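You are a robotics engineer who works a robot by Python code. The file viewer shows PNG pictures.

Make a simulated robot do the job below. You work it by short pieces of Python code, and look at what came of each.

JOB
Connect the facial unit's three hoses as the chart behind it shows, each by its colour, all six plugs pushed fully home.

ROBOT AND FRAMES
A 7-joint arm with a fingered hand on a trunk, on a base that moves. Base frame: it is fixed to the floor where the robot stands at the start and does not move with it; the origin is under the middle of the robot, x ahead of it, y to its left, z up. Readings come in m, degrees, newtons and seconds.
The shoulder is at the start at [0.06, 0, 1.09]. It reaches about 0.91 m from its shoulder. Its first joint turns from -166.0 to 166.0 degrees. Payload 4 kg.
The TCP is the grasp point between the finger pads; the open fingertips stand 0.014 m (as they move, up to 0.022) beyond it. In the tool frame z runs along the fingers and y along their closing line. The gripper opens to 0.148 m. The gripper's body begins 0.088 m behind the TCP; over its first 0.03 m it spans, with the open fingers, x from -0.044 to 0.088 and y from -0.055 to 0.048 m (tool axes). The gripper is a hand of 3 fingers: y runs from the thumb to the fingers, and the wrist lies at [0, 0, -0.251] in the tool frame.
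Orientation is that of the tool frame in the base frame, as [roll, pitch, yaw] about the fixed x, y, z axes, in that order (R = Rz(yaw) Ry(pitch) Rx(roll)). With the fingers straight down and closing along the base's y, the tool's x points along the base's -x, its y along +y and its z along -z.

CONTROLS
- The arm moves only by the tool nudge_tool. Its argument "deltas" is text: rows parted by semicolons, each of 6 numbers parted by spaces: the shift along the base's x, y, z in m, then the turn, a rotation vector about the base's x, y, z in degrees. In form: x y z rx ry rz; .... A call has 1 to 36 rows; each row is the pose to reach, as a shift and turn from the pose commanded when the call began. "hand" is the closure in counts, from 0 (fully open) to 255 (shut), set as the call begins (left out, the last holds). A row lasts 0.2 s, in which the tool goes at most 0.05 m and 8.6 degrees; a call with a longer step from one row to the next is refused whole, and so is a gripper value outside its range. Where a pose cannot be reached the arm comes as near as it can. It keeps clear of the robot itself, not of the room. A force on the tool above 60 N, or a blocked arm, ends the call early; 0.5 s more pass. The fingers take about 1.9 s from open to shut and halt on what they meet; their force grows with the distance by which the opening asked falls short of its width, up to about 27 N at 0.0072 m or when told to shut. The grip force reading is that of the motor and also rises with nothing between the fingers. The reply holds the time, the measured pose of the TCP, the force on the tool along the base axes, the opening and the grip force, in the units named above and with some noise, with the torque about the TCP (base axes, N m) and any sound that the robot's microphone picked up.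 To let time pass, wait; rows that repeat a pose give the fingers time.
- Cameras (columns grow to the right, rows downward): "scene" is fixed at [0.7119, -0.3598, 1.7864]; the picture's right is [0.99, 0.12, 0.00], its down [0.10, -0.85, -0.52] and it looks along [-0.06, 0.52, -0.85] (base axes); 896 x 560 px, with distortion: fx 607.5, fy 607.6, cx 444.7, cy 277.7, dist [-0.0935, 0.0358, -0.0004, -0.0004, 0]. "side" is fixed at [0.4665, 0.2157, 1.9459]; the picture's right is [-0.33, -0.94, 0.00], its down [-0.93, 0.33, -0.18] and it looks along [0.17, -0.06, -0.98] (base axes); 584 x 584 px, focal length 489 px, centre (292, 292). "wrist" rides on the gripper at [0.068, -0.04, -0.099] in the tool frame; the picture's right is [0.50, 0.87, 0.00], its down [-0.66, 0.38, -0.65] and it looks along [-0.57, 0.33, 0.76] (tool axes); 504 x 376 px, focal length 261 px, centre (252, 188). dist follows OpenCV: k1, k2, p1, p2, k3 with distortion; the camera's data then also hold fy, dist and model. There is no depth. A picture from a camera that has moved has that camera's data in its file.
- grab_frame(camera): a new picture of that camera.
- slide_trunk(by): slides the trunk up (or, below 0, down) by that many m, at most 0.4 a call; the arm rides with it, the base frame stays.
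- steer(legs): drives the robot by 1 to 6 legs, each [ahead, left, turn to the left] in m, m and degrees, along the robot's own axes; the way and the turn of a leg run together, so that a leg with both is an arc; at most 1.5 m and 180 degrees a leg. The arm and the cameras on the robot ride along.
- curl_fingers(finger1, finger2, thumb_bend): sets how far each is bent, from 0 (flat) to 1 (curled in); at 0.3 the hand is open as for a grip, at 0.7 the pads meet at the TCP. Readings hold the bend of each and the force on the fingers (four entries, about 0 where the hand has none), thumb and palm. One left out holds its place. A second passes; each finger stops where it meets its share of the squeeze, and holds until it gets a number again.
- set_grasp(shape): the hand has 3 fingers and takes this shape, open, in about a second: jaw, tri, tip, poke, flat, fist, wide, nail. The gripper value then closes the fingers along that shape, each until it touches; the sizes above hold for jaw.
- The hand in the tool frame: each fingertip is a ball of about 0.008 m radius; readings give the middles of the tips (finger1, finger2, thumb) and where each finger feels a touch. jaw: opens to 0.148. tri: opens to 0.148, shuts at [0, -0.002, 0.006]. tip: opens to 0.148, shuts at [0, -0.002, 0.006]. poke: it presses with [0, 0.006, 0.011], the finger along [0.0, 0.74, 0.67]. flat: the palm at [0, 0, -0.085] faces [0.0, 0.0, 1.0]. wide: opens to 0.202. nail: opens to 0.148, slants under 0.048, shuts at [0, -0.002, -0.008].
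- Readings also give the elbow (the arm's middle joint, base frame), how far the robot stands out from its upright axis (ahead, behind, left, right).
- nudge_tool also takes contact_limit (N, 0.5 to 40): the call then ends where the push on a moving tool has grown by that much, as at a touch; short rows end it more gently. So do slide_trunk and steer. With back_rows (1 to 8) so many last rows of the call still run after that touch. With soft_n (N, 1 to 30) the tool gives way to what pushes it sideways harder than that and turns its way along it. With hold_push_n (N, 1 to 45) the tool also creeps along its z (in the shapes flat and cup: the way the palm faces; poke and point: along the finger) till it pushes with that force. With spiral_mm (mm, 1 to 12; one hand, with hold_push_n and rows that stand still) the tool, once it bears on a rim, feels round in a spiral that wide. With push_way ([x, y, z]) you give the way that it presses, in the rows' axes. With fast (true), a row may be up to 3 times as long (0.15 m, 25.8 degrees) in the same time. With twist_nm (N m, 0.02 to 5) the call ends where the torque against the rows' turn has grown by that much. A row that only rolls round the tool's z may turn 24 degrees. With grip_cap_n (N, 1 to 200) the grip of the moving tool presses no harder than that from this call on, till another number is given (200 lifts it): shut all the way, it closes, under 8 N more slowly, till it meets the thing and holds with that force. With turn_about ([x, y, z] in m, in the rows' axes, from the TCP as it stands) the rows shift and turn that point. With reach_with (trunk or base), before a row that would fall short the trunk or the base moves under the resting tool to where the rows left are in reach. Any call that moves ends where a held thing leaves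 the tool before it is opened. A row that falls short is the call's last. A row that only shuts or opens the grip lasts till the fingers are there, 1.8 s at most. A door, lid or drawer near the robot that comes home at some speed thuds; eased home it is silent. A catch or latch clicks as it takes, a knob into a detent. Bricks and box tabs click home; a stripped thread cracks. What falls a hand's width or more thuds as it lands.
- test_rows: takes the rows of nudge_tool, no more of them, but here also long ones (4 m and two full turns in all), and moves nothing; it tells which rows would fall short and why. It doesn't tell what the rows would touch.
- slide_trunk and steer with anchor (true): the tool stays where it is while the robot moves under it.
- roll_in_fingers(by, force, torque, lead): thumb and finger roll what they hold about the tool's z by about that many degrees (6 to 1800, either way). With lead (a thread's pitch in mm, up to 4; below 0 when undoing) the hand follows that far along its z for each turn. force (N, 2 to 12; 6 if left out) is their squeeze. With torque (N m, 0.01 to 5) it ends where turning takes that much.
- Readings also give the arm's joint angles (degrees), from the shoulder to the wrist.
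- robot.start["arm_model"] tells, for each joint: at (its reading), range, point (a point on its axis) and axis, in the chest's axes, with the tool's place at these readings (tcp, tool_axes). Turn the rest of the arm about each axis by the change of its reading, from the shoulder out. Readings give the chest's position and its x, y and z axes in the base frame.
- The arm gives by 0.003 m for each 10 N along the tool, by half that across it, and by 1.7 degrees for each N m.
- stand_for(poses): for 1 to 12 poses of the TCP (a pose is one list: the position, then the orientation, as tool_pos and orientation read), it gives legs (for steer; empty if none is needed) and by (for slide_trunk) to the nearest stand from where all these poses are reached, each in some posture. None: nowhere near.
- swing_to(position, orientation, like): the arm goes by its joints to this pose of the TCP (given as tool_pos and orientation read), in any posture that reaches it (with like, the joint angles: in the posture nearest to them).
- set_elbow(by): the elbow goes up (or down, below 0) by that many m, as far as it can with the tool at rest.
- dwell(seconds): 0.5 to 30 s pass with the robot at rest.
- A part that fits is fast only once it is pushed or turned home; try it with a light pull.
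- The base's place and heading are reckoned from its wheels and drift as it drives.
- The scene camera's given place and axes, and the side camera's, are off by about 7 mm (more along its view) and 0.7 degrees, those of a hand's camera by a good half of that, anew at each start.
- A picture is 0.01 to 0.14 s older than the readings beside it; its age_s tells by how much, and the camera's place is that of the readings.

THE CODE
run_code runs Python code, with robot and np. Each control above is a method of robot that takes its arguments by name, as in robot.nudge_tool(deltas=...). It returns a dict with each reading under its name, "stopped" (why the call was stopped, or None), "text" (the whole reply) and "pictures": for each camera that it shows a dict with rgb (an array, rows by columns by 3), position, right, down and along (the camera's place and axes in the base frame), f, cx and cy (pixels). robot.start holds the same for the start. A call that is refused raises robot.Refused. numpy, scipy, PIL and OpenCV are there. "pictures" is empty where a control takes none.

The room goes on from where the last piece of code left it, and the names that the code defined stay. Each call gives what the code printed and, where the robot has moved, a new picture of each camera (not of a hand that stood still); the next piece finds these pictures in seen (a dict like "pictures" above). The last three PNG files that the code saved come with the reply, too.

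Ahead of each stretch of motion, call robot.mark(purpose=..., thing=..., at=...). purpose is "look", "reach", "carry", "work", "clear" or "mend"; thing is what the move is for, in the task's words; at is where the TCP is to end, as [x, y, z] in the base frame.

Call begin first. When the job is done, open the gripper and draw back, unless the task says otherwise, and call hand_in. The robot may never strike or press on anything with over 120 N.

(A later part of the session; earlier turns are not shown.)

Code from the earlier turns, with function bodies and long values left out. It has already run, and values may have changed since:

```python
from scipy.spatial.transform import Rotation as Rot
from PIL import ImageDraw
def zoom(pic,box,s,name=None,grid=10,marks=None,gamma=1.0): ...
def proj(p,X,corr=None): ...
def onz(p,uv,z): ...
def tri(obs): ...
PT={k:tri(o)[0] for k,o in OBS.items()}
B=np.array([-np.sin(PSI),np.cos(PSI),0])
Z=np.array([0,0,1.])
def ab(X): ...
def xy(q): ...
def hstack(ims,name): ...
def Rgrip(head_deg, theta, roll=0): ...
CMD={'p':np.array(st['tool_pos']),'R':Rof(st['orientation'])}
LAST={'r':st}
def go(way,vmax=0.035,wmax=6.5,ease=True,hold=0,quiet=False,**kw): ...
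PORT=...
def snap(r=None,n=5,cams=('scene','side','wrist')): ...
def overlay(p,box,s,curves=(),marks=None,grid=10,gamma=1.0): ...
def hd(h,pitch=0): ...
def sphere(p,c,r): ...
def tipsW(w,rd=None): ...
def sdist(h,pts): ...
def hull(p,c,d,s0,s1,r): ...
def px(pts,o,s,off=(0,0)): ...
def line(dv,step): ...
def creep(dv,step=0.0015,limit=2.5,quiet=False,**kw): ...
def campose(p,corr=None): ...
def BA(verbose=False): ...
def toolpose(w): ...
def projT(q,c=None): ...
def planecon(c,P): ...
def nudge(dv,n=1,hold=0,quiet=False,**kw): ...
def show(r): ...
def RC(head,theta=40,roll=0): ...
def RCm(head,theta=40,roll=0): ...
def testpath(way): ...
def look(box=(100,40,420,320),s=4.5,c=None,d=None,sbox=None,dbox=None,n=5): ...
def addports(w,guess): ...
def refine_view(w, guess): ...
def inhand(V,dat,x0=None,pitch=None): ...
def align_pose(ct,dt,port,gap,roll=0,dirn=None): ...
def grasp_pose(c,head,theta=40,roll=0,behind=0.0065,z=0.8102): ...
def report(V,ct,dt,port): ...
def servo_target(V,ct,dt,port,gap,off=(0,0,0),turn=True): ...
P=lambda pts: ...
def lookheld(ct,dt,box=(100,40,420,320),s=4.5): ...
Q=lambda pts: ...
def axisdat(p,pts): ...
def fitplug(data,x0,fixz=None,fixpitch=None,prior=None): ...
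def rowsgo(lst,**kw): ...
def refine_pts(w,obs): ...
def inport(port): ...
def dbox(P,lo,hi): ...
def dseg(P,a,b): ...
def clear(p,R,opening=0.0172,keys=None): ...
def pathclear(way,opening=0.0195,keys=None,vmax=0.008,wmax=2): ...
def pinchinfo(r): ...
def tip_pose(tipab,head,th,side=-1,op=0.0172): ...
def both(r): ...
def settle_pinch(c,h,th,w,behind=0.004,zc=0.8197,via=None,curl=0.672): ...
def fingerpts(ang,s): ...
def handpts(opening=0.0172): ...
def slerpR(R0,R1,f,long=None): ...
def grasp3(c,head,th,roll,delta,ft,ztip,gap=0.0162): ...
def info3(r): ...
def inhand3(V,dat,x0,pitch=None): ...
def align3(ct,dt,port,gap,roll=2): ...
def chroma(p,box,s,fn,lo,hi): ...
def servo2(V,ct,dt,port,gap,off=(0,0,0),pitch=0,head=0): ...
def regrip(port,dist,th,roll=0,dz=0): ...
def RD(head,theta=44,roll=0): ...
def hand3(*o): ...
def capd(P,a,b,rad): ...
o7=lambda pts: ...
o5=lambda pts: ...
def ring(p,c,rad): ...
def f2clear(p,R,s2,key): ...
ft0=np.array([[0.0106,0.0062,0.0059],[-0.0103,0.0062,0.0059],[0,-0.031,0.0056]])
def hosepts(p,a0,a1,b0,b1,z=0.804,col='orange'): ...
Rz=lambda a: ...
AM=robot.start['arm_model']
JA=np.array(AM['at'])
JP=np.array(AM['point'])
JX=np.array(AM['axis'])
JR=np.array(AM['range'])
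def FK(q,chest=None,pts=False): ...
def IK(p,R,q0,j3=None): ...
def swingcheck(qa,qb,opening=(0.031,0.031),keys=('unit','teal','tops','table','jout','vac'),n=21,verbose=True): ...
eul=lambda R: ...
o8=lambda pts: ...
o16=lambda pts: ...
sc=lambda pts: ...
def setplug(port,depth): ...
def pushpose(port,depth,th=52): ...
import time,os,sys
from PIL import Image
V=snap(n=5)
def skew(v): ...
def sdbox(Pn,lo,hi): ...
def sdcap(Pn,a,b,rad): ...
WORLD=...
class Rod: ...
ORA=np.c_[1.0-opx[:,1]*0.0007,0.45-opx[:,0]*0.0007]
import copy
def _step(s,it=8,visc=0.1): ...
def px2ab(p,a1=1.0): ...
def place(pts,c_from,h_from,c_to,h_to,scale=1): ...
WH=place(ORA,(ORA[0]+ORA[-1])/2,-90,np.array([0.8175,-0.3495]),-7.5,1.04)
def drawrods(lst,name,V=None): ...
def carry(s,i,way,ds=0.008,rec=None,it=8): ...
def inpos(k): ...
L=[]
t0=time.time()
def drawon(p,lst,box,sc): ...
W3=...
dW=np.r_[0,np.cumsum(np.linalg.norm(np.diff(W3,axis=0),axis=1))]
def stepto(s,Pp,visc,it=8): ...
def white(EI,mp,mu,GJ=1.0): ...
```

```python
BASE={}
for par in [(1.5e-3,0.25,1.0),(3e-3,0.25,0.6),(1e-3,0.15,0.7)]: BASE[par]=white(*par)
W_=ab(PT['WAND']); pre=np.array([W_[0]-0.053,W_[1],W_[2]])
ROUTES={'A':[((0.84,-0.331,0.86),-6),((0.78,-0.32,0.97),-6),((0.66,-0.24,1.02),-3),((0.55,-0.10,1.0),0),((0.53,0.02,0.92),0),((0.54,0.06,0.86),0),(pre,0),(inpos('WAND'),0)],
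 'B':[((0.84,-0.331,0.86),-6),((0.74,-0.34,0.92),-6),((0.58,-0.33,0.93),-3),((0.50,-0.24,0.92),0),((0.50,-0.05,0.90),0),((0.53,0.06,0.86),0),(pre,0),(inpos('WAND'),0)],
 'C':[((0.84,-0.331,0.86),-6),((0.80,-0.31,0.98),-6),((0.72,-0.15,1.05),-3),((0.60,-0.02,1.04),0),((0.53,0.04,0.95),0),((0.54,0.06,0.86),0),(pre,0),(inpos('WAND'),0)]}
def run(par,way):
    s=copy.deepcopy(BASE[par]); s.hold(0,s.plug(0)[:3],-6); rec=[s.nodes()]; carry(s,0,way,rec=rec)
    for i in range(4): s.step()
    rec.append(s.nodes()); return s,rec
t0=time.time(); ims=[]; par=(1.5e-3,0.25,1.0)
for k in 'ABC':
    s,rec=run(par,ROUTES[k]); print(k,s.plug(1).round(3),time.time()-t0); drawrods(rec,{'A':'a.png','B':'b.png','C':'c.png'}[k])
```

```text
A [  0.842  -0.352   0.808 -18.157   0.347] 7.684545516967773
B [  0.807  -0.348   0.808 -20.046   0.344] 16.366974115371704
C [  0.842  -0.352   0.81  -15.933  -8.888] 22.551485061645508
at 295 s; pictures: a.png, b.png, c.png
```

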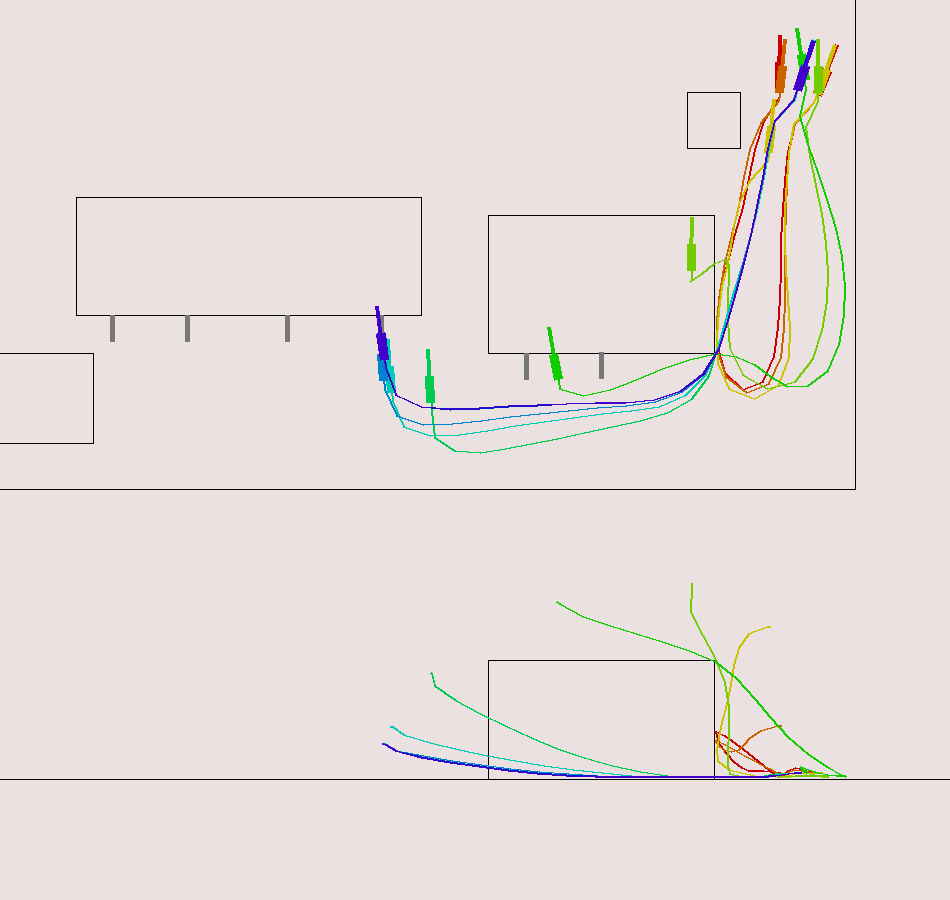

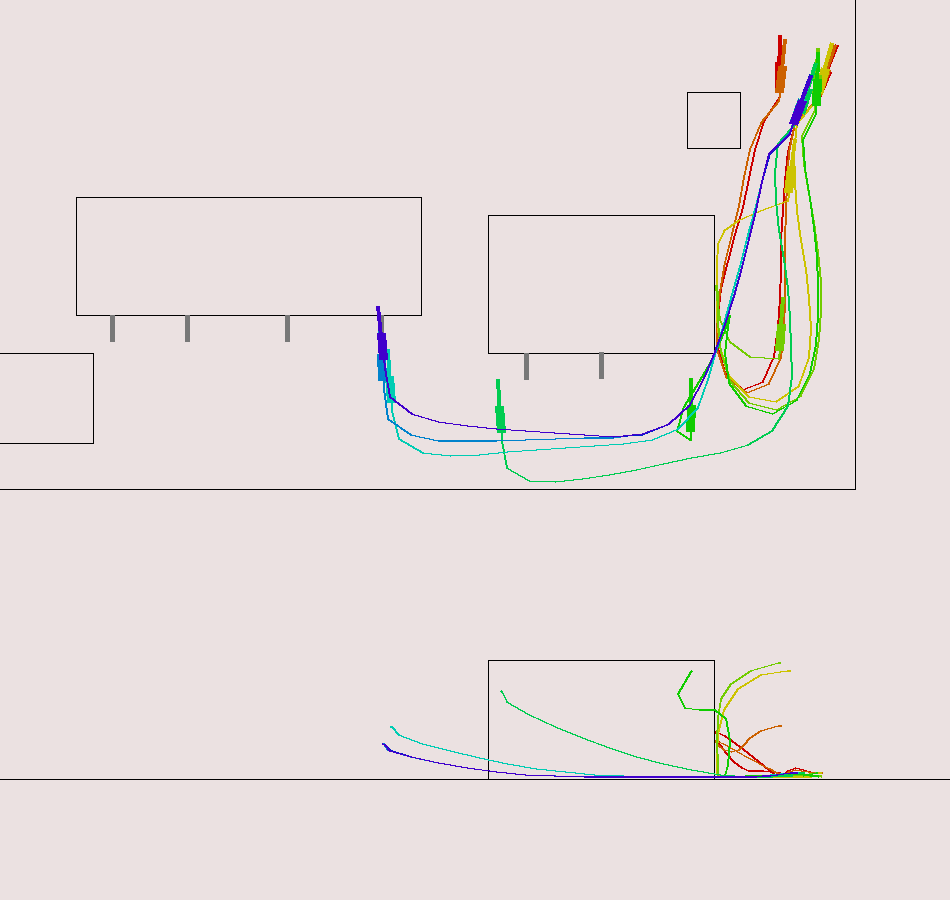

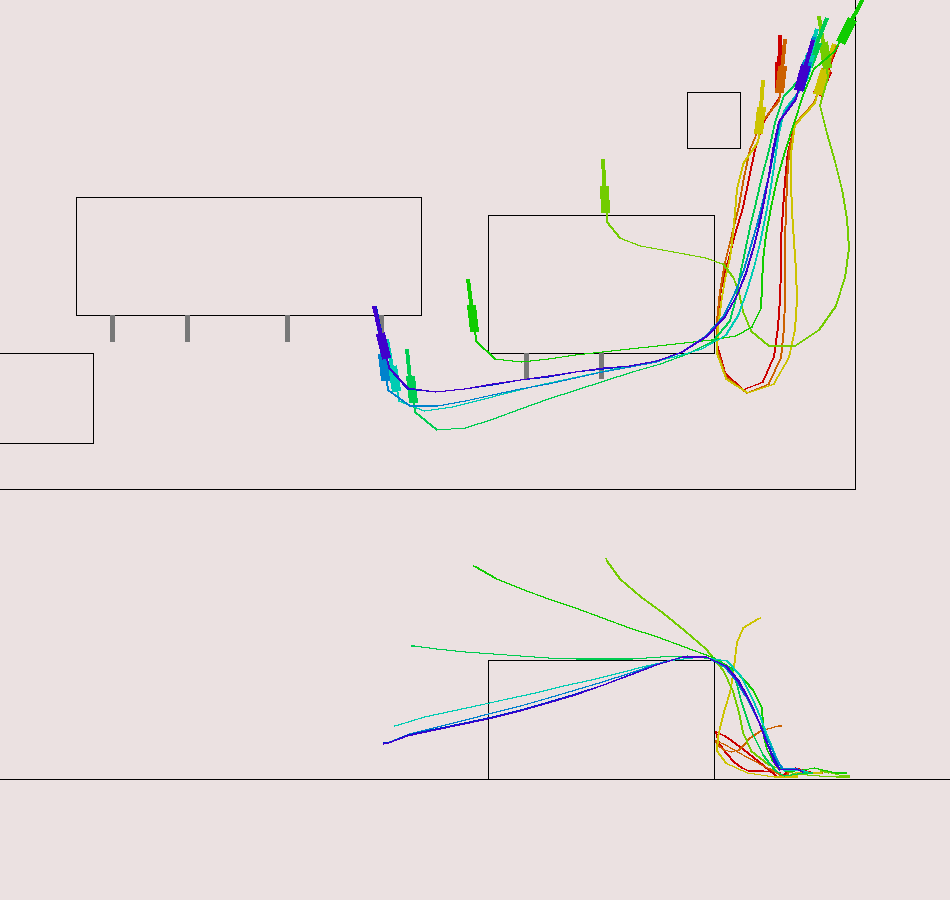

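```python
def rbox(lo,hi,r):
    def f(p):
        d,n=sdbox(p,np.array(lo)+r,np.array(hi)-r); return d-r,n
    return f
WORLD['unit']=rbox([0.5665,-0.264,0.7],[0.705,-0.038,0.933],0.008); WORLD['table']=rbox([0.431,-1.2,0.74],[1.1,0.8,0.801],0.008)
STR={'sA':([0.532,-0.151,0.841],[0.475,-0.105,0.806]),'sV':([0.532,-0.076,0.841],[0.44,-0.01,0.81]),'sS':([0.57,0.163,0.841],[0.44,0.185,0.808]),'sJ':([0.57,0.263,0.841],[0.50,0.27,0.808])}
for k,(a_,b_) in STR.items(): WORLD[k]=(lambda a_,b_:(lambda p:sdcap(p,a_,b_,0.005)))(a_,b_)
ROUTES['D']=[((0.84,-0.331,0.86),-6),((0.76,-0.335,0.94),-6),((0.60,-0.32,0.98),-3),((0.52,-0.22,0.97),0),((0.51,-0.06,0.93),0),((0.535,0.06,0.86),0),(pre,0),(inpos('WAND'),0)]
RES={}
t0=time.time()
for par in [(1.5e-3,0.25,1.0),(3e-3,0.25,0.6),(1e-3,0.15,0.7),(3e-3,0.1,0.6)]:
    BASE[par]=white(*par)
    for k in 'BD':
        s,rec=run(par,ROUTES[k]); RES[par,k]=(s,rec); print(par,k,s.plug(1).round(3),round(time.time()-t0))
drawrods([v[1][-1] for v in RES.values()],'a.png'); drawrods(RES[(3e-3,0.25,0.6),'D'][1],'b.png');
```

```text
(0.0015, 0.25, 1.0) B [  0.813  -0.366   0.808 -27.404   0.376] 11
(0.0015, 0.25, 1.0) D [  0.823  -0.348   0.808 -23.271   0.374] 21
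(0.003, 0.25, 0.6) B [  0.779  -0.347   0.808 -24.959   0.806] 30
(0.003, 0.25, 0.6) D [  0.79   -0.337   0.808 -21.524   0.824] 39
(0.001, 0.15, 0.7) B [  0.812  -0.346   0.808 -20.828   0.608] 48
(0.001, 0.15, 0.7) D [  0.814  -0.316   0.808 -17.303   0.606] 58
(0.003, 0.1, 0.6) B [  0.736  -0.327   0.808 -22.617   2.487] 65
(0.003, 0.1, 0.6) D [  0.789  -0.299   0.808 -10.319   2.54 ] 72
at 295 s; pictures: a.png, b.png
```

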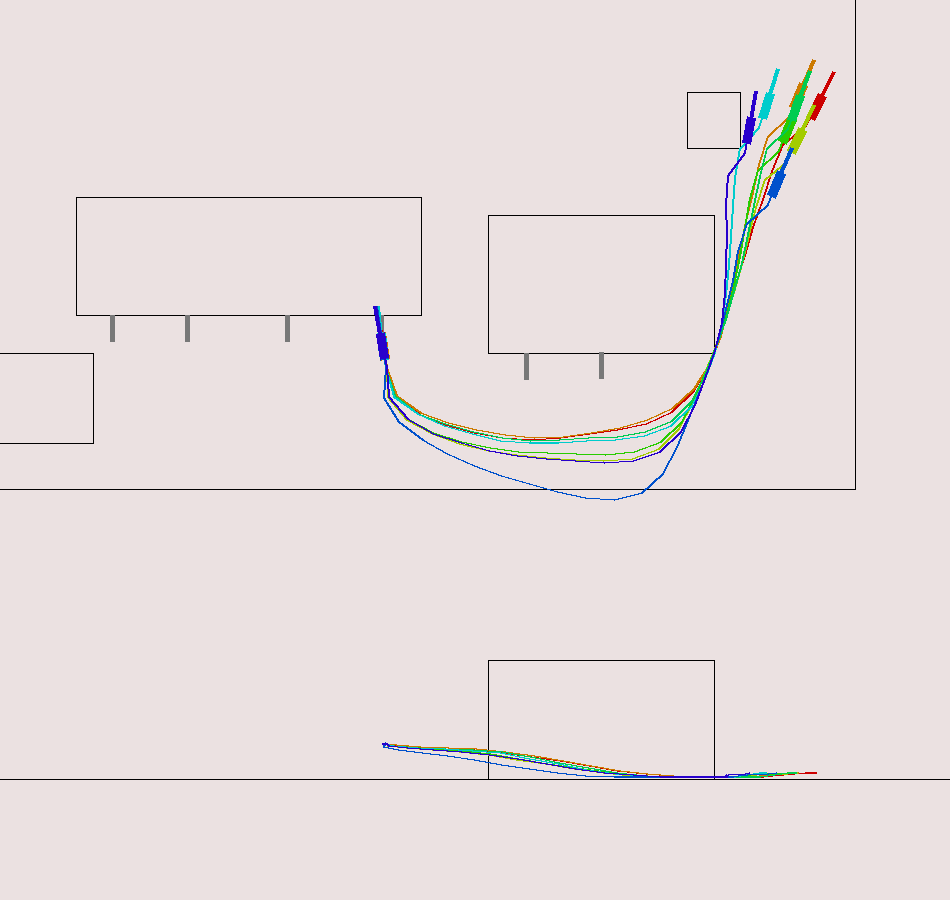

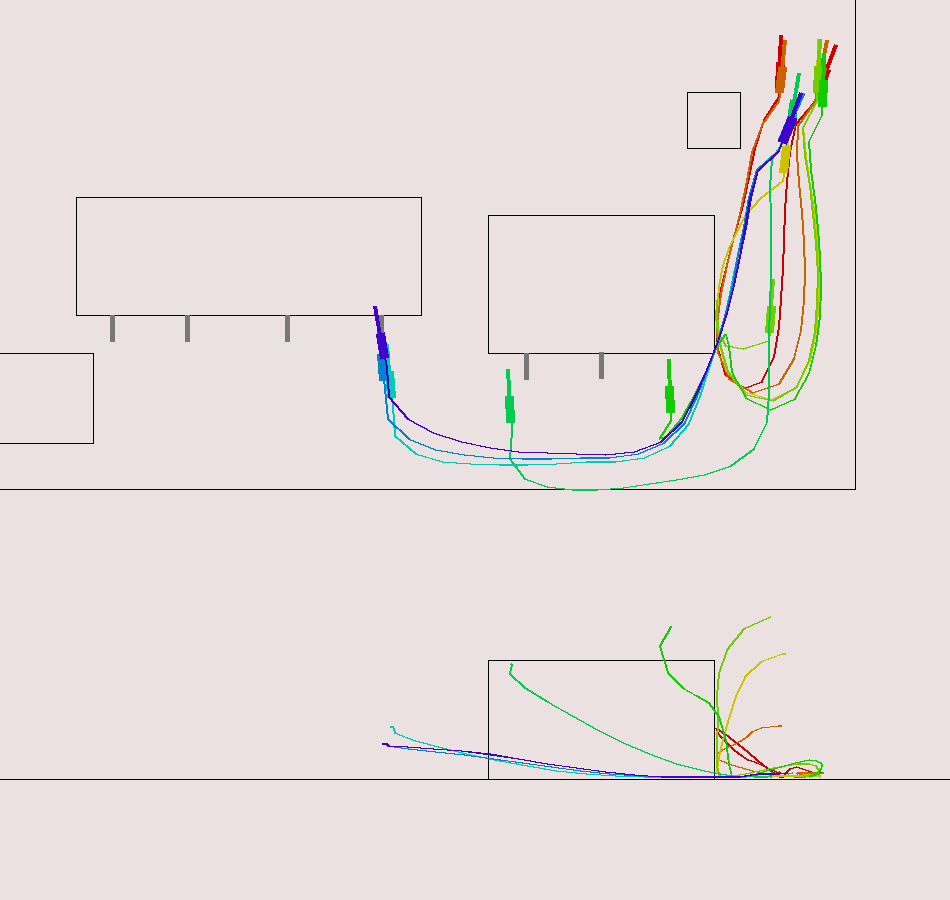

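```python
gp,gR=grasp3(xy([0.844,-0.331,0.8082]),-6,10.5,1.8,0.008,ft0,0.8095)
g2,gR2=grasp3(xy([0.83,-0.365,0.8082]),-22,10.5,1.8,0.008,ft0,0.8095)
ctn=np.array([-0.0075,-0.007,0.010]); dtn=np.array([-0.98,-0.025,0.19]); dtn/=np.linalg.norm(dtn)
iw=align3(ctn,dtn,PT['WAND'],0.0,1.8); ij=align3(ctn,dtn,PT['JIN'],-0.016,1.8); pw_=pushpose('WAND',0.012); pj_=pushpose('JIN',0.028)
poses=[(gp,gR),(gp+Z*0.06,gR),(g2,gR2),iw,ij,pw_,pj_]
r=robot.stand_for(poses=[list(map(float,p))+list(map(float,eul(R))) for p,R in poses]); print(r['text'][:600])
print(AM['at'] if 'at' in AM else AM.keys()); print(JP,JX,JA,JR)
# wrist distances
q0=np.array(LAST['r']['joint angles']); p,R,pts=FK(q0,pts=True); print(ab(pts))
```

```text
legs: [[0.225, -0.075, 0.0]]
by: 0.0
[-92.55, -11.06, -56.87, 114.36, -9.72, 71.98, -50.79]
[[ 0.06   -0.0001 -0.1677]
 [ 0.06   -0.0001 -0.0058]
 [ 0.0609 -0.0194  0.0933]
 [ 0.0925 -0.0437  0.3284]
 [ 0.1813  0.0208  0.3306]
 [ 0.3434  0.153   0.2626]
 [ 0.3434  0.153   0.1926]] [[ 0.      0.0001 -1.    ]
 [-0.999  -0.0445  0.    ]
 [ 0.0085 -0.1917  0.9814]
 [-0.5825  0.7968  0.1607]
 [ 0.7369  0.6011 -0.3093]
 [-0.6321  0.7749  0.    ]
 [ 0.      0.0001 -1.    ]] [-92.55 -11.06 -56.87 114.36  -9.72  71.98 -50.79] [[-164.  164.]
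 [ -84.  118.]
 [-147.  147.]
 [   2.  147.]
 [-164.  164.]
 [-115.  115.]
 [-172.  172.]]
[[ 0.0567 -0.0188  0.9297]
 [ 0.0567 -0.0187  1.0916]
 [ 0.0915  0.0559  1.15  ]
 [ 0.2007  0.2348  1.2637]
 [ 0.2736  0.2294  1.1818]
 [ 0.3734  0.1643  0.997 ]
 [ 0.4286  0.1643  0.9539]]
at 295 s; pictures: scene, wrist, side
```

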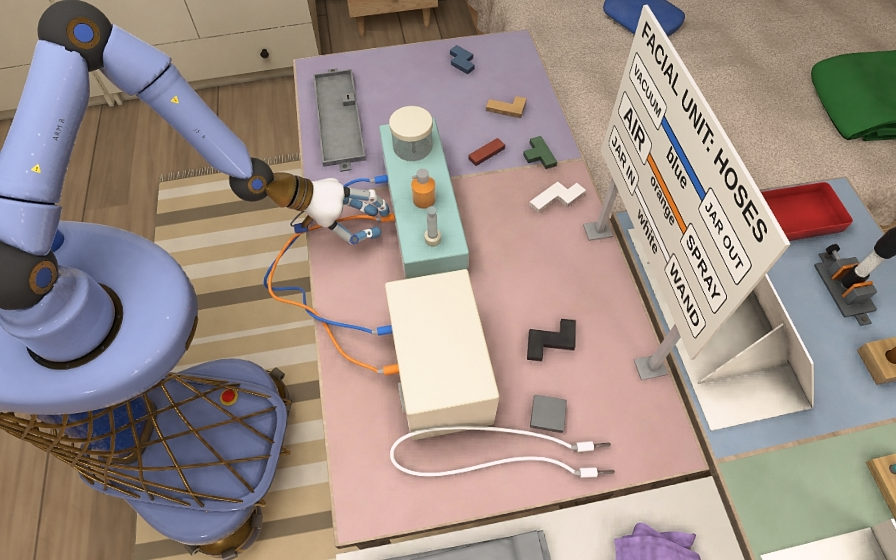

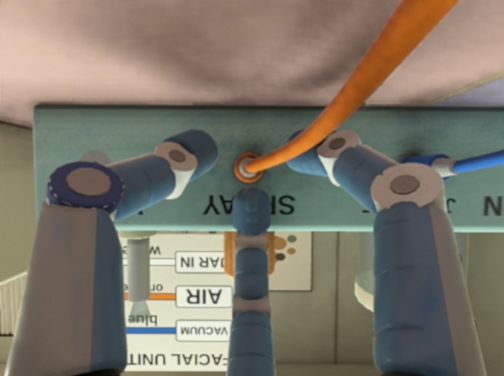

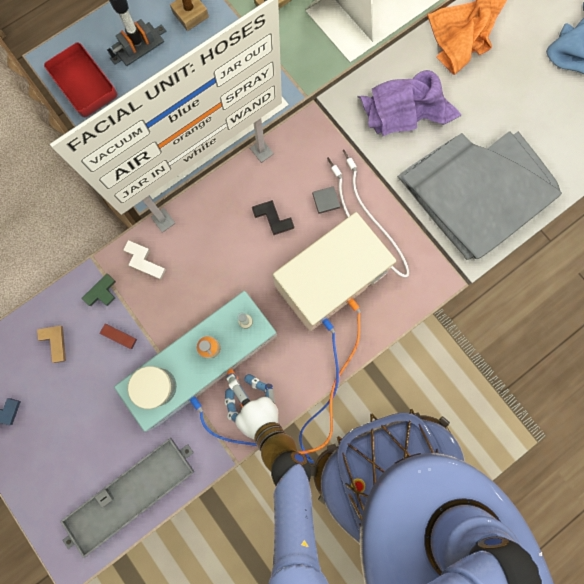

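```python
print(robot.start['text'][:1500] if 'text' in robot.start else robot.start.keys())
w=robot.start['pictures']['wrist']; Image.fromarray(w['rgb']).resize((1008,752),Image.BICUBIC).save('a.png'); print(ab(np.array(w['position'])),ab(np.array(w['along'])))
zoom(V['scene'],(0,200,360,560),3).save('b.png') if False else drawon(V['scene'],[],(0,200,380,560),3).save('b.png')
drawon(V['side'],[],(260,330,584,584),3.5).save('c.png')
```

```text
t: 0.0
tool_pos: [0.3438, 0.154, 1.1142]
orientation: [-180.0, 0.0, 180.0]
contact_force: [-0.2, -0.8, -0.5]
torque: [0.01, -0.02, -0.02]
finger_gap: 0.1479
gripper_force: 0.0
shape: jaw
bend: [0.3, 0.3, 0.3]
finger forces: [0.0, 0.0, 0.0, 0.0, 0.0, 0.1]
fingertips: [[0.0709, 0.0406, 0.0065], [-0.0711, 0.0405, 0.0064], [-0.0004, -0.0827, 0.007]]
joint angles: [-92.5, -11.1, -56.9, 114.4, -9.7, 72.0, -50.8]
elbow: [0.0923, -0.0473, 1.4243]
trunk travel left (down, up): [-0.525, 0.065]
robot x, y, heading: [0.0026, 0.0004, 0.0]
stands out: [0.426, 0.285, 0.329, 0.261]
chest position: [-0.0004, -0.001, 1.0957]
chest axes: [[1.0, 0.0, 0.0], [0.0, 1.0, -0.0001], [0.0, 0.0001, 1.0]]
[0.2954 0.0256 1.2128] [ 0.6383  0.1402 -0.757 ]
at 295 s; pictures: a.png, b.png, c.png
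```

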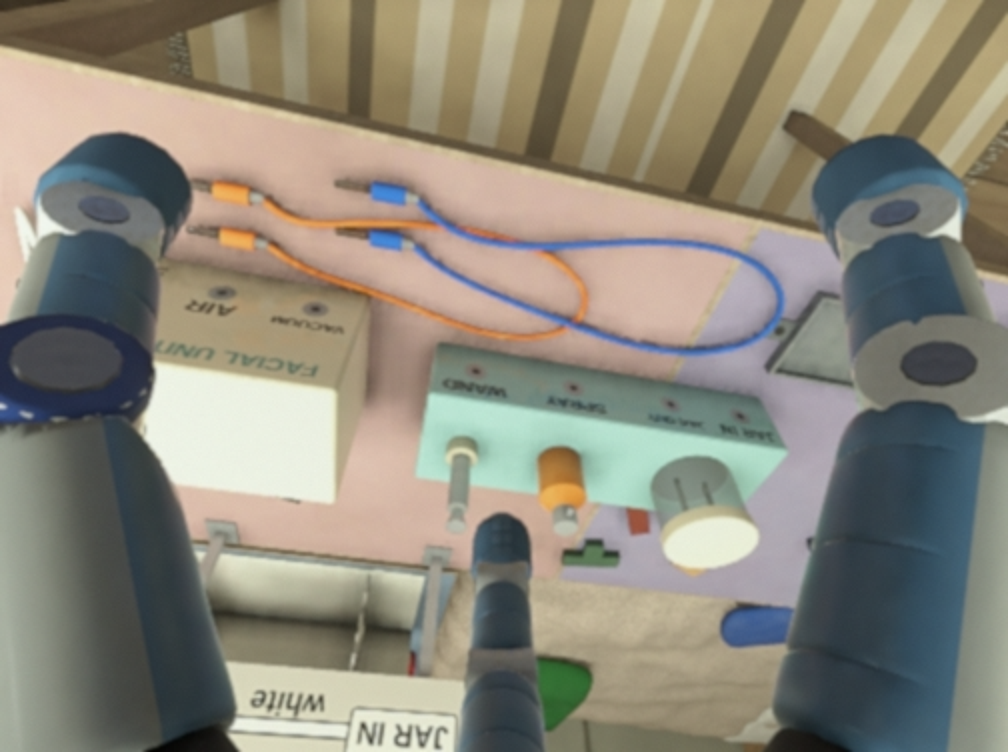

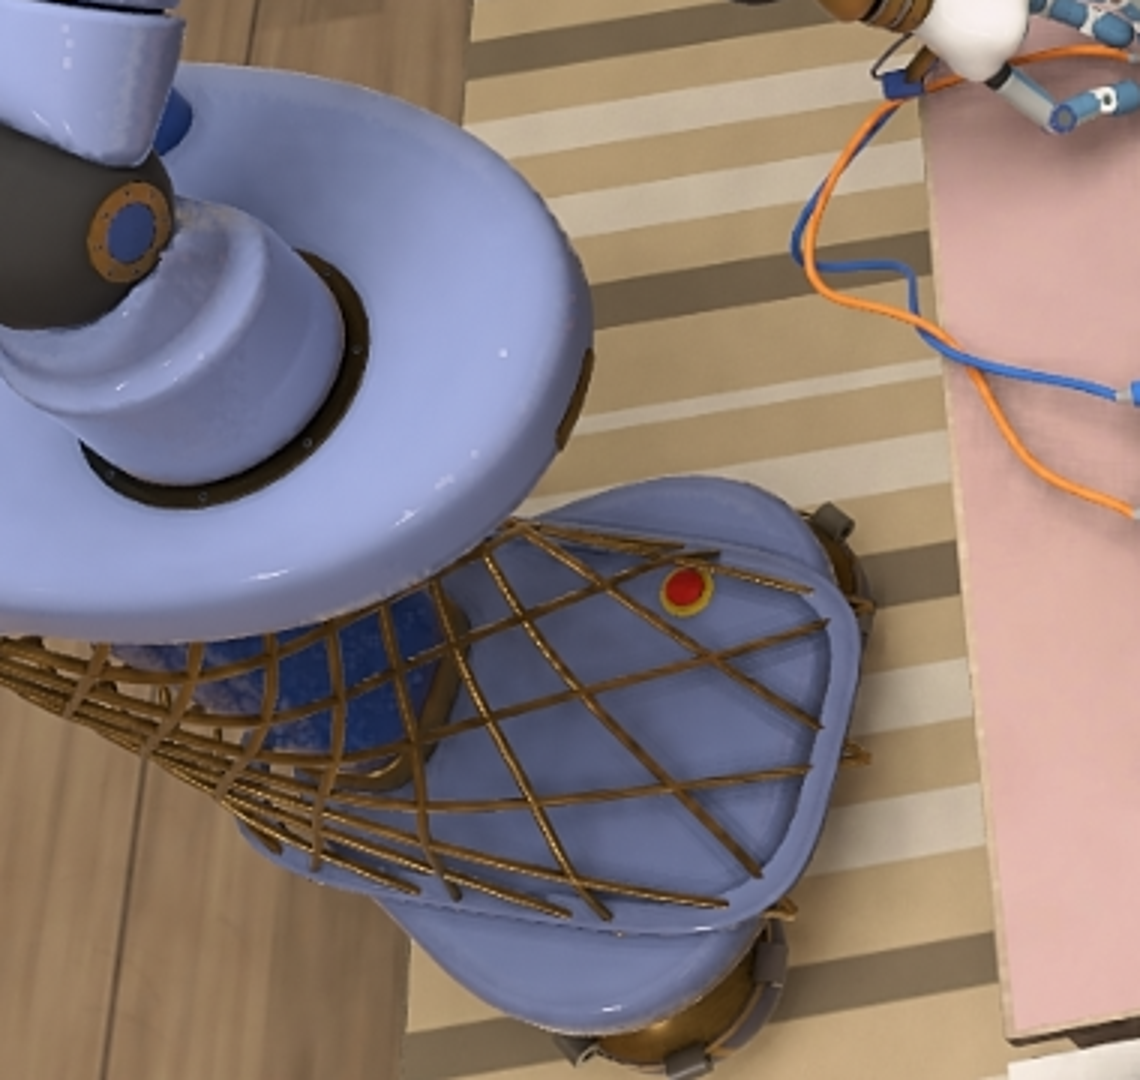

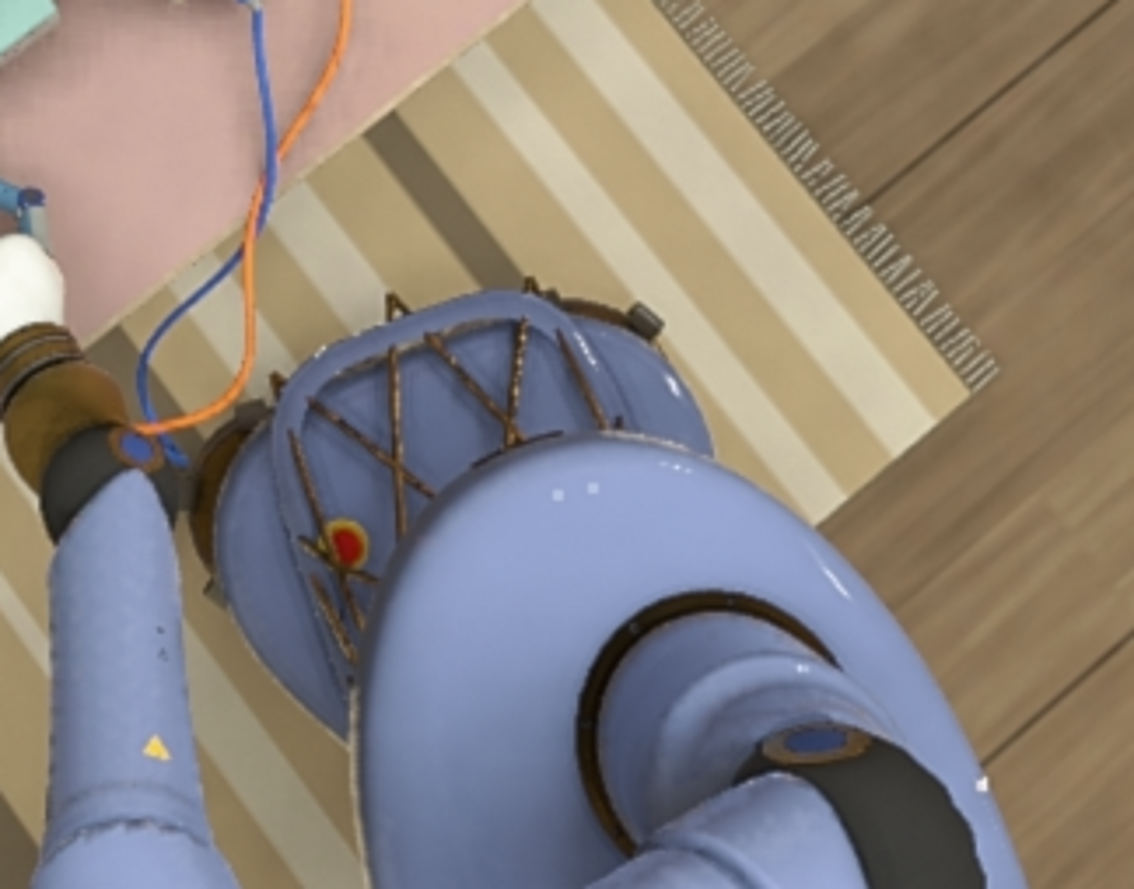

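```python
w0=dict(robot.start['pictures']['wrist']); w0['cam']='wrist'; w0['rgbf']=w0['rgb'].astype(np.float32)
Image.fromarray(w0['rgb']).crop((0,0,200,70)).resize((1400,490),Image.BICUBIC).save('a.png')
print('left foot',ab(onz(w0,(392,62),0)),ab(onz(w0,(397,55),0)))
sc_=lambda u,v:(u/3,200+v/3); sd_=lambda u,v:(260+u/3.5,330+v/3.5)
for nm,a_,b_ in [('button',(686,590),(346,545)),('stick1',(872,606),(276,374)),('stick2',(868,757),(392,297)),('stick3',(794,910),(531,281)),('rollerL',(832,520),(250,412))]:
    X=tri([(V['scene'],np.array(sc_(*a_))),(V['side'],np.array(sd_(*b_)))]); X=X[0] if isinstance(X,tuple) else X; print(nm,X.round(3),ab(X).round(3))
print('right wheel',[ab(onz(V['side'],sd_(*u),0.08)).round(3) for u in [(655,312),(600,303),(700,400)]])
for z in (0.82,0.88): print('disc',z,[ab(onz(V['side'],sd_(*u),z)).round(3) for u in [(358,700),(390,560),(480,462),(600,430),(750,475),(880,580)]])
for z in (0.82,0.88): print('disc',z,[ab(onz(V['scene'],sc_(*u),z)).round(3) for u in [(250,62),(450,120),(570,240),(592,350),(540,480)]])
```

```text
left foot [0.4786 0.6888 0.    ] [0.4489 0.694  0.    ]
button [0.072 0.121 0.273] [0.105 0.093 0.273]
stick1 [0.238 0.129 0.269] [0.265 0.051 0.269]
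stick2 [ 0.266 -0.001  0.266] [ 0.253 -0.081  0.266]
stick3 [ 0.235 -0.131  0.265] [ 0.185 -0.196  0.265]
rollerL [0.224 0.164 0.378] [0.263 0.089 0.378]
right wheel [array([ 0.039, -0.311,  0.08 ]), array([ 0.082, -0.27 ,  0.08 ]), array([-0.058, -0.29 ,  0.08 ])]
disc 0.82 [array([0.159, 0.135, 0.82 ]), array([0.21 , 0.068, 0.82 ]), array([ 0.221, -0.014,  0.82 ]), array([ 0.191, -0.087,  0.82 ]), array([ 0.113, -0.144,  0.82 ]), array([ 0.017, -0.168,  0.82 ])]
disc 0.88 [array([0.177, 0.131, 0.88 ]), array([0.226, 0.068, 0.88 ]), array([ 0.237, -0.01 ,  0.88 ]), array([ 0.207, -0.078,  0.88 ]), array([ 0.134, -0.133,  0.88 ]), array([ 0.043, -0.155,  0.88 ])]
disc 0.82 [array([-0.023,  0.294,  0.82 ]), array([0.121, 0.217, 0.82 ]), array([0.204, 0.106, 0.82 ]), array([0.22 , 0.024, 0.82 ]), array([ 0.191, -0.058,  0.82 ])]
disc 0.88 [array([0.014, 0.241, 0.88 ]), array([0.149, 0.169, 0.88 ]), array([0.227, 0.065, 0.88 ]), array([ 0.242, -0.012,  0.88 ]), array([ 0.215, -0.089,  0.88 ])]
at 295 s; pictures: a.png
```

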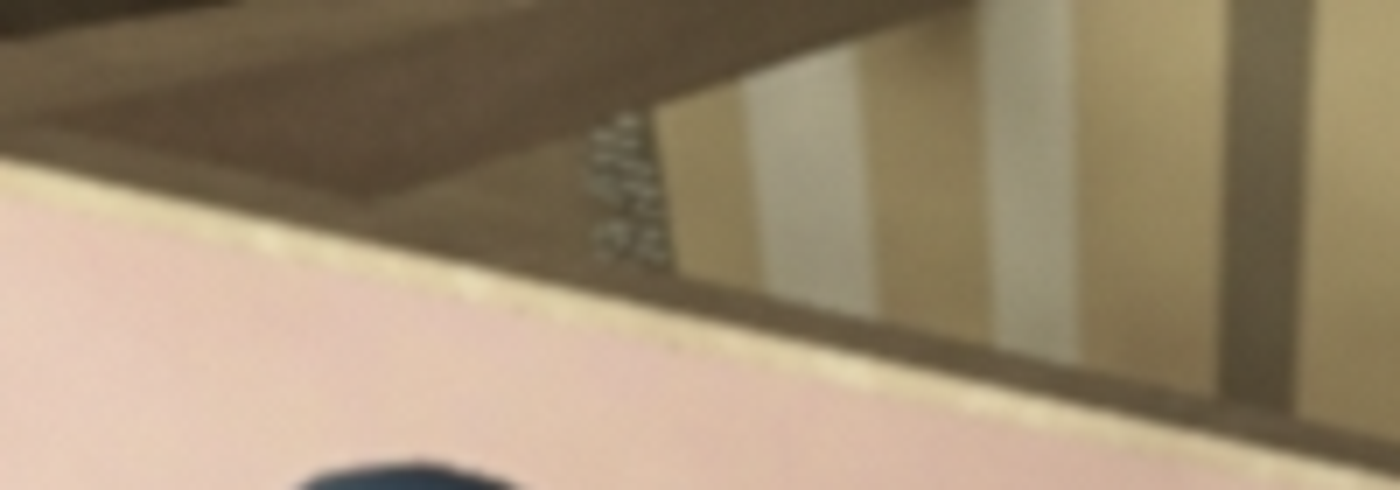

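```python
def track(way,q,shift=np.zeros(3),n=6,verbose=True):
    p0,R0=FK(q); p0=p0+shift; out=[]
    for p,R in way:
        worst=0
        for t in np.linspace(0,1,n+1)[1:]:
            q,e=IK(p0+(p-p0)*t-shift,slerpR(R0,R,t),q); worst=max(worst,e)
        p0,R0=p,R; out.append(q)
        if verbose: print(ab(p).round(3),q,'err',worst,'reach',np.linalg.norm(p-R[:,2]*0.251-shift-np.array([0.06,0,1.09])).round(3))
    return out
Rw=Rgrip(-6,10.5,1.8); Ri_=iw[1]
qn=np.array(LAST['r']['joint angles'],float)
qq=track([(xy([0.557,0.165,0.876]),CMD['R']),(xy([0.50,0.10,1.0]),Rw)],qn)[-1]
for st_ in [(0.12,-0.16),(0.125,-0.175)]:
    sh=xy([*st_,0]); print('stand',st_,sh)
    track([(xy([0.78,-0.28,0.98]),Rw),(gp+Z*0.02,gR),(gp,gR),(gp+Z*0.05,gR),(xy([0.74,-0.33,0.93]),gR),(xy([0.58,-0.32,0.94]),Ri_),(xy([0.49,-0.23,0.93]),Ri_),(xy([0.49,-0.05,0.91]),Ri_),iw,pw_,(xy([0.54,0.06,0.89]),pw_[1]),(xy([0.60,-0.06,1.0]),Rw),(xy([0.78,-0.28,0.98]),gR2),(g2,gR2),(xy([0.74,-0.33,0.93]),gR2),(xy([0.49,-0.23,0.96]),Ri_),(xy([0.49,0.1,0.96]),Ri_),ij,pj_],qq,sh)
```

```text
[0.557 0.165 0.876] [-86.4  48.7 -43.  127.1  12.2 -26.5 -24.4] err 0 reach 0.358
[0.5 0.1 1. ] [-43.9  16.5 -11.7 109.3   1.7  44.1 -69.6] err 0 reach 0.442
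stand (0.12, -0.16) [ 0.1628 -0.1162  0.    ]
[ 0.78 -0.28  0.98] [ -13.    42.7  -10.5   70.    11.7   57.9 -100.9] err 0 reach 0.583
[ 0.836 -0.32   0.837] [  -7.9   66.7   -8.7   49.6   13.5   54.3 -103.3] err 0 reach 0.629
[ 0.836 -0.32   0.817] [  -7.8   68.7   -8.6   49.3   13.7   52.7 -103.4] err 0 reach 0.63
[ 0.836 -0.32   0.867] [  -8.    64.1   -9.    49.4   13.3   57.1 -102.9] err 0 reach 0.63
[ 0.74 -0.33  0.93] [  -6.8   41.3   -9.    82.    13.1   47.8 -108.9] err 0 reach 0.546
[ 0.58 -0.32  0.94] [   0.1   18.4   -6.   119.2   14.5   34.1 -125.9] err 0 reach 0.398
[ 0.49 -0.23  0.93] [  -8.2    4.4   -3.4  141.8   11.6   24.  -114.3] err 0 reach 0.285
[ 0.49 -0.05  0.91] [-40.   10.3   2.  139.3  -8.9  19.8 -58.9] err 0 reach 0.298
[0.555 0.075 0.85 ] [-55.1  32.9  -1.1 116.2 -11.7  21.3 -44.1] err 0 reach 0.41
[0.559 0.068 0.848] [-115.2   56.5  -47.8  134.8   30.1  -21.8  -17.1] err 0 reach 0.32
[0.54 0.06 0.89] [-123.    50.   -55.1  140.    30.5  -18.1  -20.4] err 0 reach 0.293
[ 0.6  -0.06  1.  ] [-69.2  16.7 -40.  113.4  12.8  43.7 -78.5] err 0 reach 0.424
[ 0.78 -0.28  0.98] [-28.2  46.6 -35.8  70.5  29.4  60.6 -94. ] err 0 reach 0.581
[ 0.825 -0.352  0.817] [-14.8  70.3 -30.   51.8  35.1  54.2 -98.3] err 0 reach 0.625
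[ 0.74 -0.33  0.93] [ -23.7   45.   -33.6   82.8   31.7   50.5 -103.8] err 0 reach 0.544
[ 0.49 -0.23  0.96] [ -37.9   -0.4  -33.   139.9    8.3   30.4 -110.8] err 0 reach 0.296
[0.49 0.1  0.96] [-70.7  15.2  -8.6 119.6  -6.8  36.3 -41.2] err 0 reach 0.395
[0.571 0.344 0.85 ] [-76.1  62.9  -5.5  54.8  -3.8  54.6 -32.9] err 0 reach 0.619
[0.575 0.338 0.848] [-115.    74.1  -50.6   77.3   -7.2   28.3   29. ] err 0 reach 0.56
stand (0.125, -0.175) [ 0.1721 -0.129   0.    ]
[ 0.78 -0.28  0.98] [-14.7  41.3 -10.5  72.6  11.3  56.6 -99.5] err 0 reach 0.575
[ 0.836 -0.32   0.837] [  -9.4   64.7   -8.6   53.8   13.3   52.1 -102.4] err 0 reach 0.621
[ 0.836 -0.32   0.817] [  -9.3   66.6   -8.4   53.5   13.5   50.4 -102.6] err 0 reach 0.622
[ 0.836 -0.32   0.867] [  -9.5   62.    -8.9   53.6   13.1   54.9 -102. ] err 0 reach 0.622
[ 0.74 -0.33  0.93] [  -8.4   39.9   -9.    84.6   12.8   46.4 -107.5] err 0 reach 0.537
[ 0.58 -0.32  0.94] [  -1.9   17.    -6.1  121.3   14.2   33.  -123.9] err 0 reach 0.388
[ 0.49 -0.23  0.93] [ -10.9    3.3   -3.1  143.3   10.3   23.3 -110.2] err 0 reach 0.278
[ 0.49 -0.05  0.91] [-42.2  10.5   2.9 138.9 -10.9  20.2 -53.9] err 0 reach 0.3
[0.555 0.075 0.85 ] [-56.2  33.4  -0.1 115.  -13.8  22.2 -40.3] err 0 reach 0.415
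[0.559 0.068 0.848] [-120.3   60.   -51.5  133.1   25.8  -17.2   -9.1] err 0 reach 0.329
[0.54 0.06 0.89] [-127.7   53.8  -58.4  138.2   25.2  -13.7  -11.7] err 0 reach 0.303
[ 0.6  -0.06  1.  ] [-70.3  16.4 -38.5 113.4  11.4  43.6 -75.1] err 0 reach 0.424
[ 0.78 -0.28  0.98] [-29.8  45.1 -34.9  72.9  28.   59.2 -92.4] err 0 reach 0.574
[ 0.825 -0.352  0.817] [-16.5  68.2 -28.8  56.   34.   51.9 -97.8] err 0 reach 0.617
[ 0.74 -0.33  0.93] [ -25.1   43.4  -32.7   85.3   30.3   48.9 -102. ] err 0 reach 0.535
[ 0.49 -0.23  0.96] [ -39.3   -1.8  -31.1  141.2    5.8   29.9 -105.5] err 0 reach 0.289
[0.49 0.1  0.96] [-71.3  16.2  -7.  118.   -7.7  37.1 -38.3] err 0 reach 0.402
[0.571 0.344 0.85 ] [-76.5  65.2  -4.2  49.9  -5.1  57.4 -31.4] err 0 reach 0.629
[0.575 0.338 0.848] [-113.6   74.1  -48.1   73.3  -11.    31.5   31.7] err 0 reach 0.572
at 295 s; pictures: none, as the robot has not moved
```

```python
setplug('SPRAY',0.028)
R0=CMD['R'].copy(); p0=CMD['p'].copy()
hov=xy([0.505,0.09,1.0])
way=[(p0+xy([-0.014,0,0.026]),R0),(p0+xy([-0.04,-0.012,0.075]),slerpR(R0,Rw,0.35)),(hov,Rw)]
print(testpath(way)); cl=pathclear(way,(0.0265,0.017,0.0268),('teal','tops','plug','jout','table','unit')); print(cl)
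if min(cl.values())>1:
    robot.mark(purpose='clear',thing='orange hose plug in SPRAY',at=[float(x) for x in hov])
    r=go(way,vmax=0.022,wmax=6)
    VH0=snap(n=5)
```

```text
every row is in reach
{'unit': 123.3, 'teal': 14.4, 'tops': 39.7, 'plug': 8.8, 'table': 32.1, 'jout': 56.1}
t: 297.5 | tool_pos: [0.453, 0.2395, 1.0011] | orientation: [178.3, 10.5, -168.6] | contact_force: [-0.4, 0.8, -0.4] | torque: [0.0, 0.01, 0.01] | finger_gap: 0.0309 | gripper_force: 0.1 | bend: [0.6, 0.65, 0.6] | finger forces: [0.0, 0.0, 0.1, 0.0, 0.0, 0.0] | fingertips: [[0.0232, 0.0127, 0.0062], [-0.0143, 0.0092, 0.0056], [0.0002, -0.0268, 0.0062]] | joint angles: [-34.1, 16.9, -1.9, 109.4, -2.3, 43.3, -67.8]
TCP ab [0.5042 0.0913 1.0011] F ab [-0.1394  0.8835 -0.4   ]
at 298 s; pictures: scene, wrist, side
```

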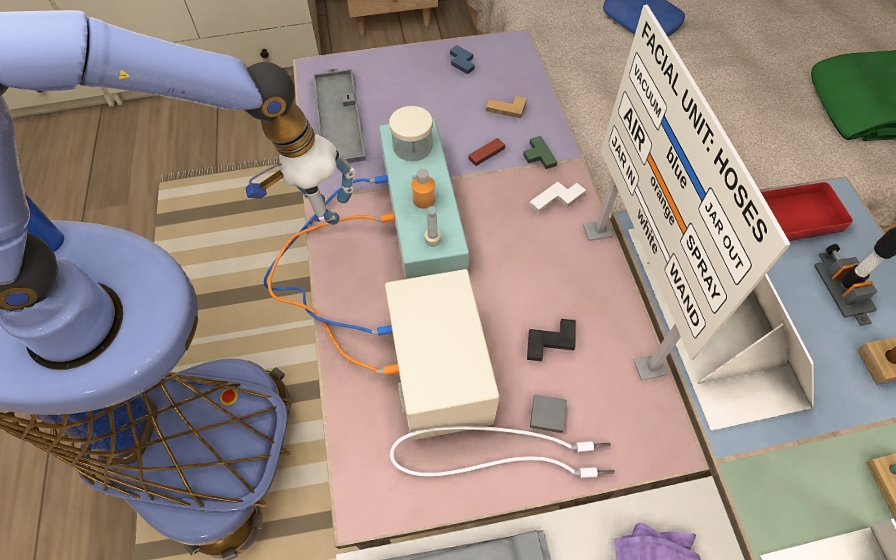

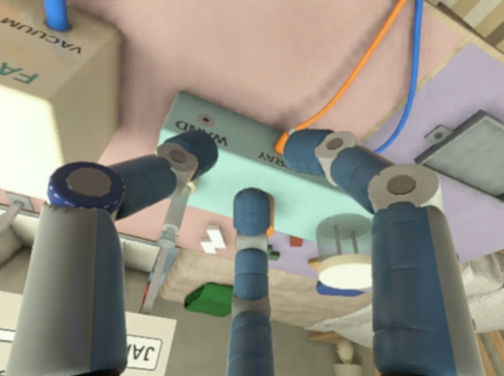

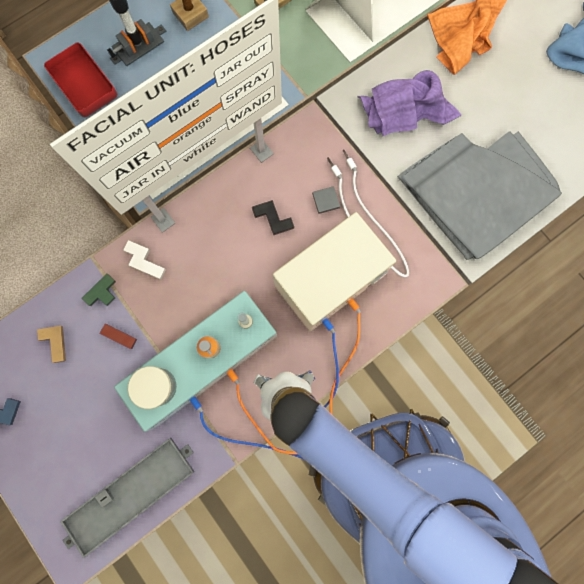

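```python
sh=xy([0.12,-0.16,0])
robot.mark(purpose='reach',thing='white hose, first plug',at=[float(x) for x in CMD['p']+sh])
r=robot.steer(legs=[[float(sh[0]),float(sh[1]),0.0]]); LAST['r']=r; print(r['text']); print(r['stopped'])
VH1=snap(n=5)
```

```text
t: 299.5
tool_pos: [0.6174, 0.1216, 1.0]
orientation: [178.3, 10.5, -168.7]
contact_force: [-0.1, -0.2, 1.1]
torque: [0.01, -0.01, -0.02]
finger_gap: 0.0309
gripper_force: 0.2
shape: fingers
bend: [0.6, 0.65, 0.6]
finger forces: [0.1, 0.0, 0.0, 0.1, 0.0, 0.0]
fingertips: [[0.0232, 0.0127, 0.0062], [-0.0143, 0.0092, 0.0056], [0.0002, -0.0268, 0.0062]]
joint angles: [-34.1, 17.0, -1.9, 109.4, -2.3, 43.2, -67.7]
elbow: [0.3329, -0.0439, 1.403]
trunk travel left (down, up): [-0.527, 0.063]
robot x, y, heading: [0.162, -0.1208, -0.1]
stands out: [0.498, 0.325, 0.329, 0.326]
chest position: [0.1648, -0.1185, 1.0964]
chest axes: [[1.0, -0.0001, -0.0002], [0.0001, 1.0, 0.0001], [0.0002, -0.0001, 1.0]]
None
at 300 s; pictures: scene, wrist, side
```

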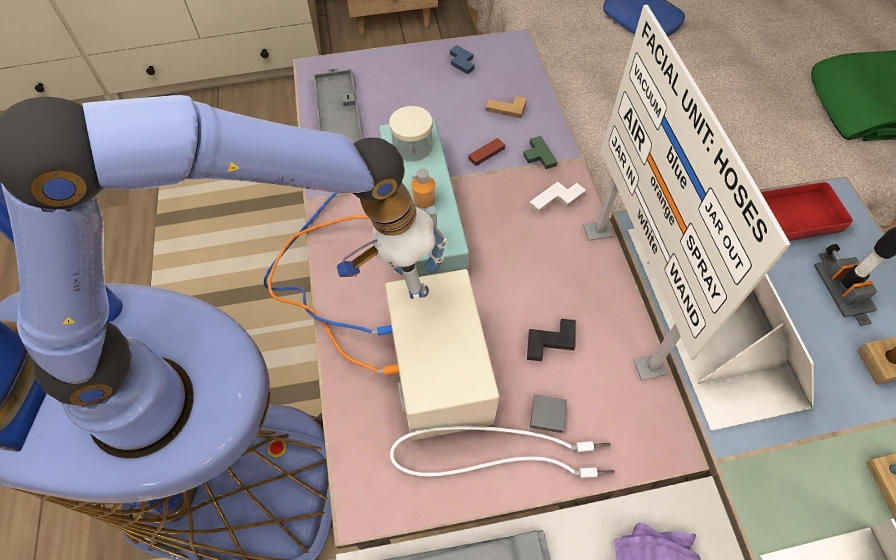

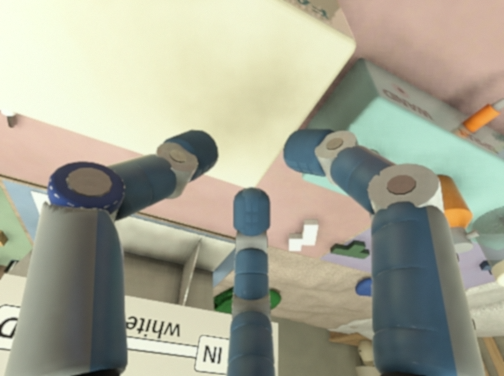

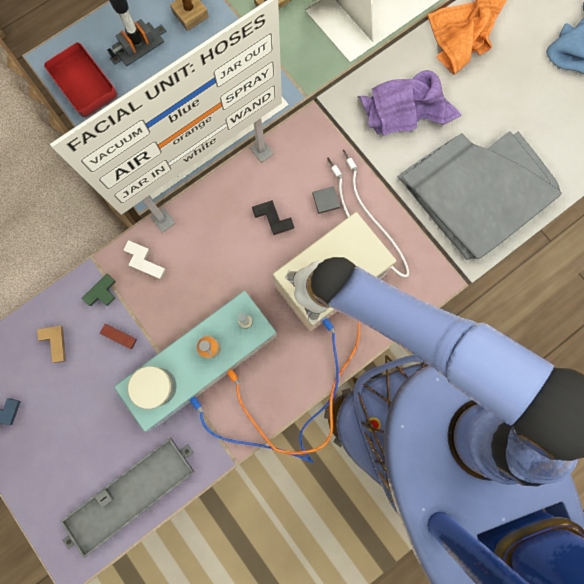

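```python
for k in PT: print(k,ab(PT[k]).round(4))
def boxcurves(w):
    cv=[]
    for g in (['u_pm','u_pp','u_mp','u_mm'],['t_pm','t_pp','t_mp','t_mm']):
        for i in range(4):
            cv.append(proj(w,np.linspace(PT[g[i]],PT[g[(i+1)%4]],30)))
    for k in PORT:
        t=np.linspace(0,2*np.pi,24); cv.append(proj(w,PT[k]+0.006*(np.outer(np.cos(t),B)+np.outer(np.sin(t),Z))))
    return cv
overlay(VH1['wrist'],(220,0,504,230),5,boxcurves(VH1['wrist'])).save('a.png')
overlay(VH0['wrist'],(0,0,284,230),5,boxcurves(VH0['wrist'])).save('b.png')
```

```text
u_pm [ 0.5672 -0.0376  0.9332]
u_pp [ 0.7049 -0.0369  0.9341]
u_mp [ 0.7056 -0.264   0.9335]
u_mm [ 0.5683 -0.2645  0.9328]
t_mm [0.6058 0.0292 0.8783]
t_mp [0.7234 0.029  0.8791]
t_pm [0.6054 0.3745 0.8788]
t_pp [0.7214 0.3756 0.8788]
bo [ 0.4668 -0.0281  0.8116]
bi [ 0.5072 -0.0269  0.8117]
oo [ 0.4931 -0.1469  0.8117]
oi [ 0.5325 -0.1463  0.8119]
bo_t [ 0.4681 -0.0699  0.8093]
bi_t [ 0.5085 -0.0685  0.8097]
oo_t [ 0.4939 -0.1885  0.8082]
oi_t [ 0.5334 -0.1883  0.8082]
w1 [ 0.8424 -0.3312  0.8117]
w2 [ 0.8353 -0.3726  0.8117]
w1_t [ 0.8842 -0.3357  0.8108]
w2_t [ 0.8766 -0.3793  0.8115]
lid [0.6643 0.2998 0.9521]
spray [0.6645 0.1626 0.9564]
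wand [0.664  0.0683 0.9684]
screw [0.5209 0.3448 0.8065]
AIR [ 0.567  -0.1516  0.8407]
VAC [ 0.5667 -0.0766  0.8408]
WAND [0.605  0.0681 0.841 ]
SPRAY [0.6047 0.1628 0.8412]
JOUT [0.6048 0.2628 0.8411]
JIN [0.6047 0.3376 0.8412]
at 300 s; pictures: a.png, b.png
```

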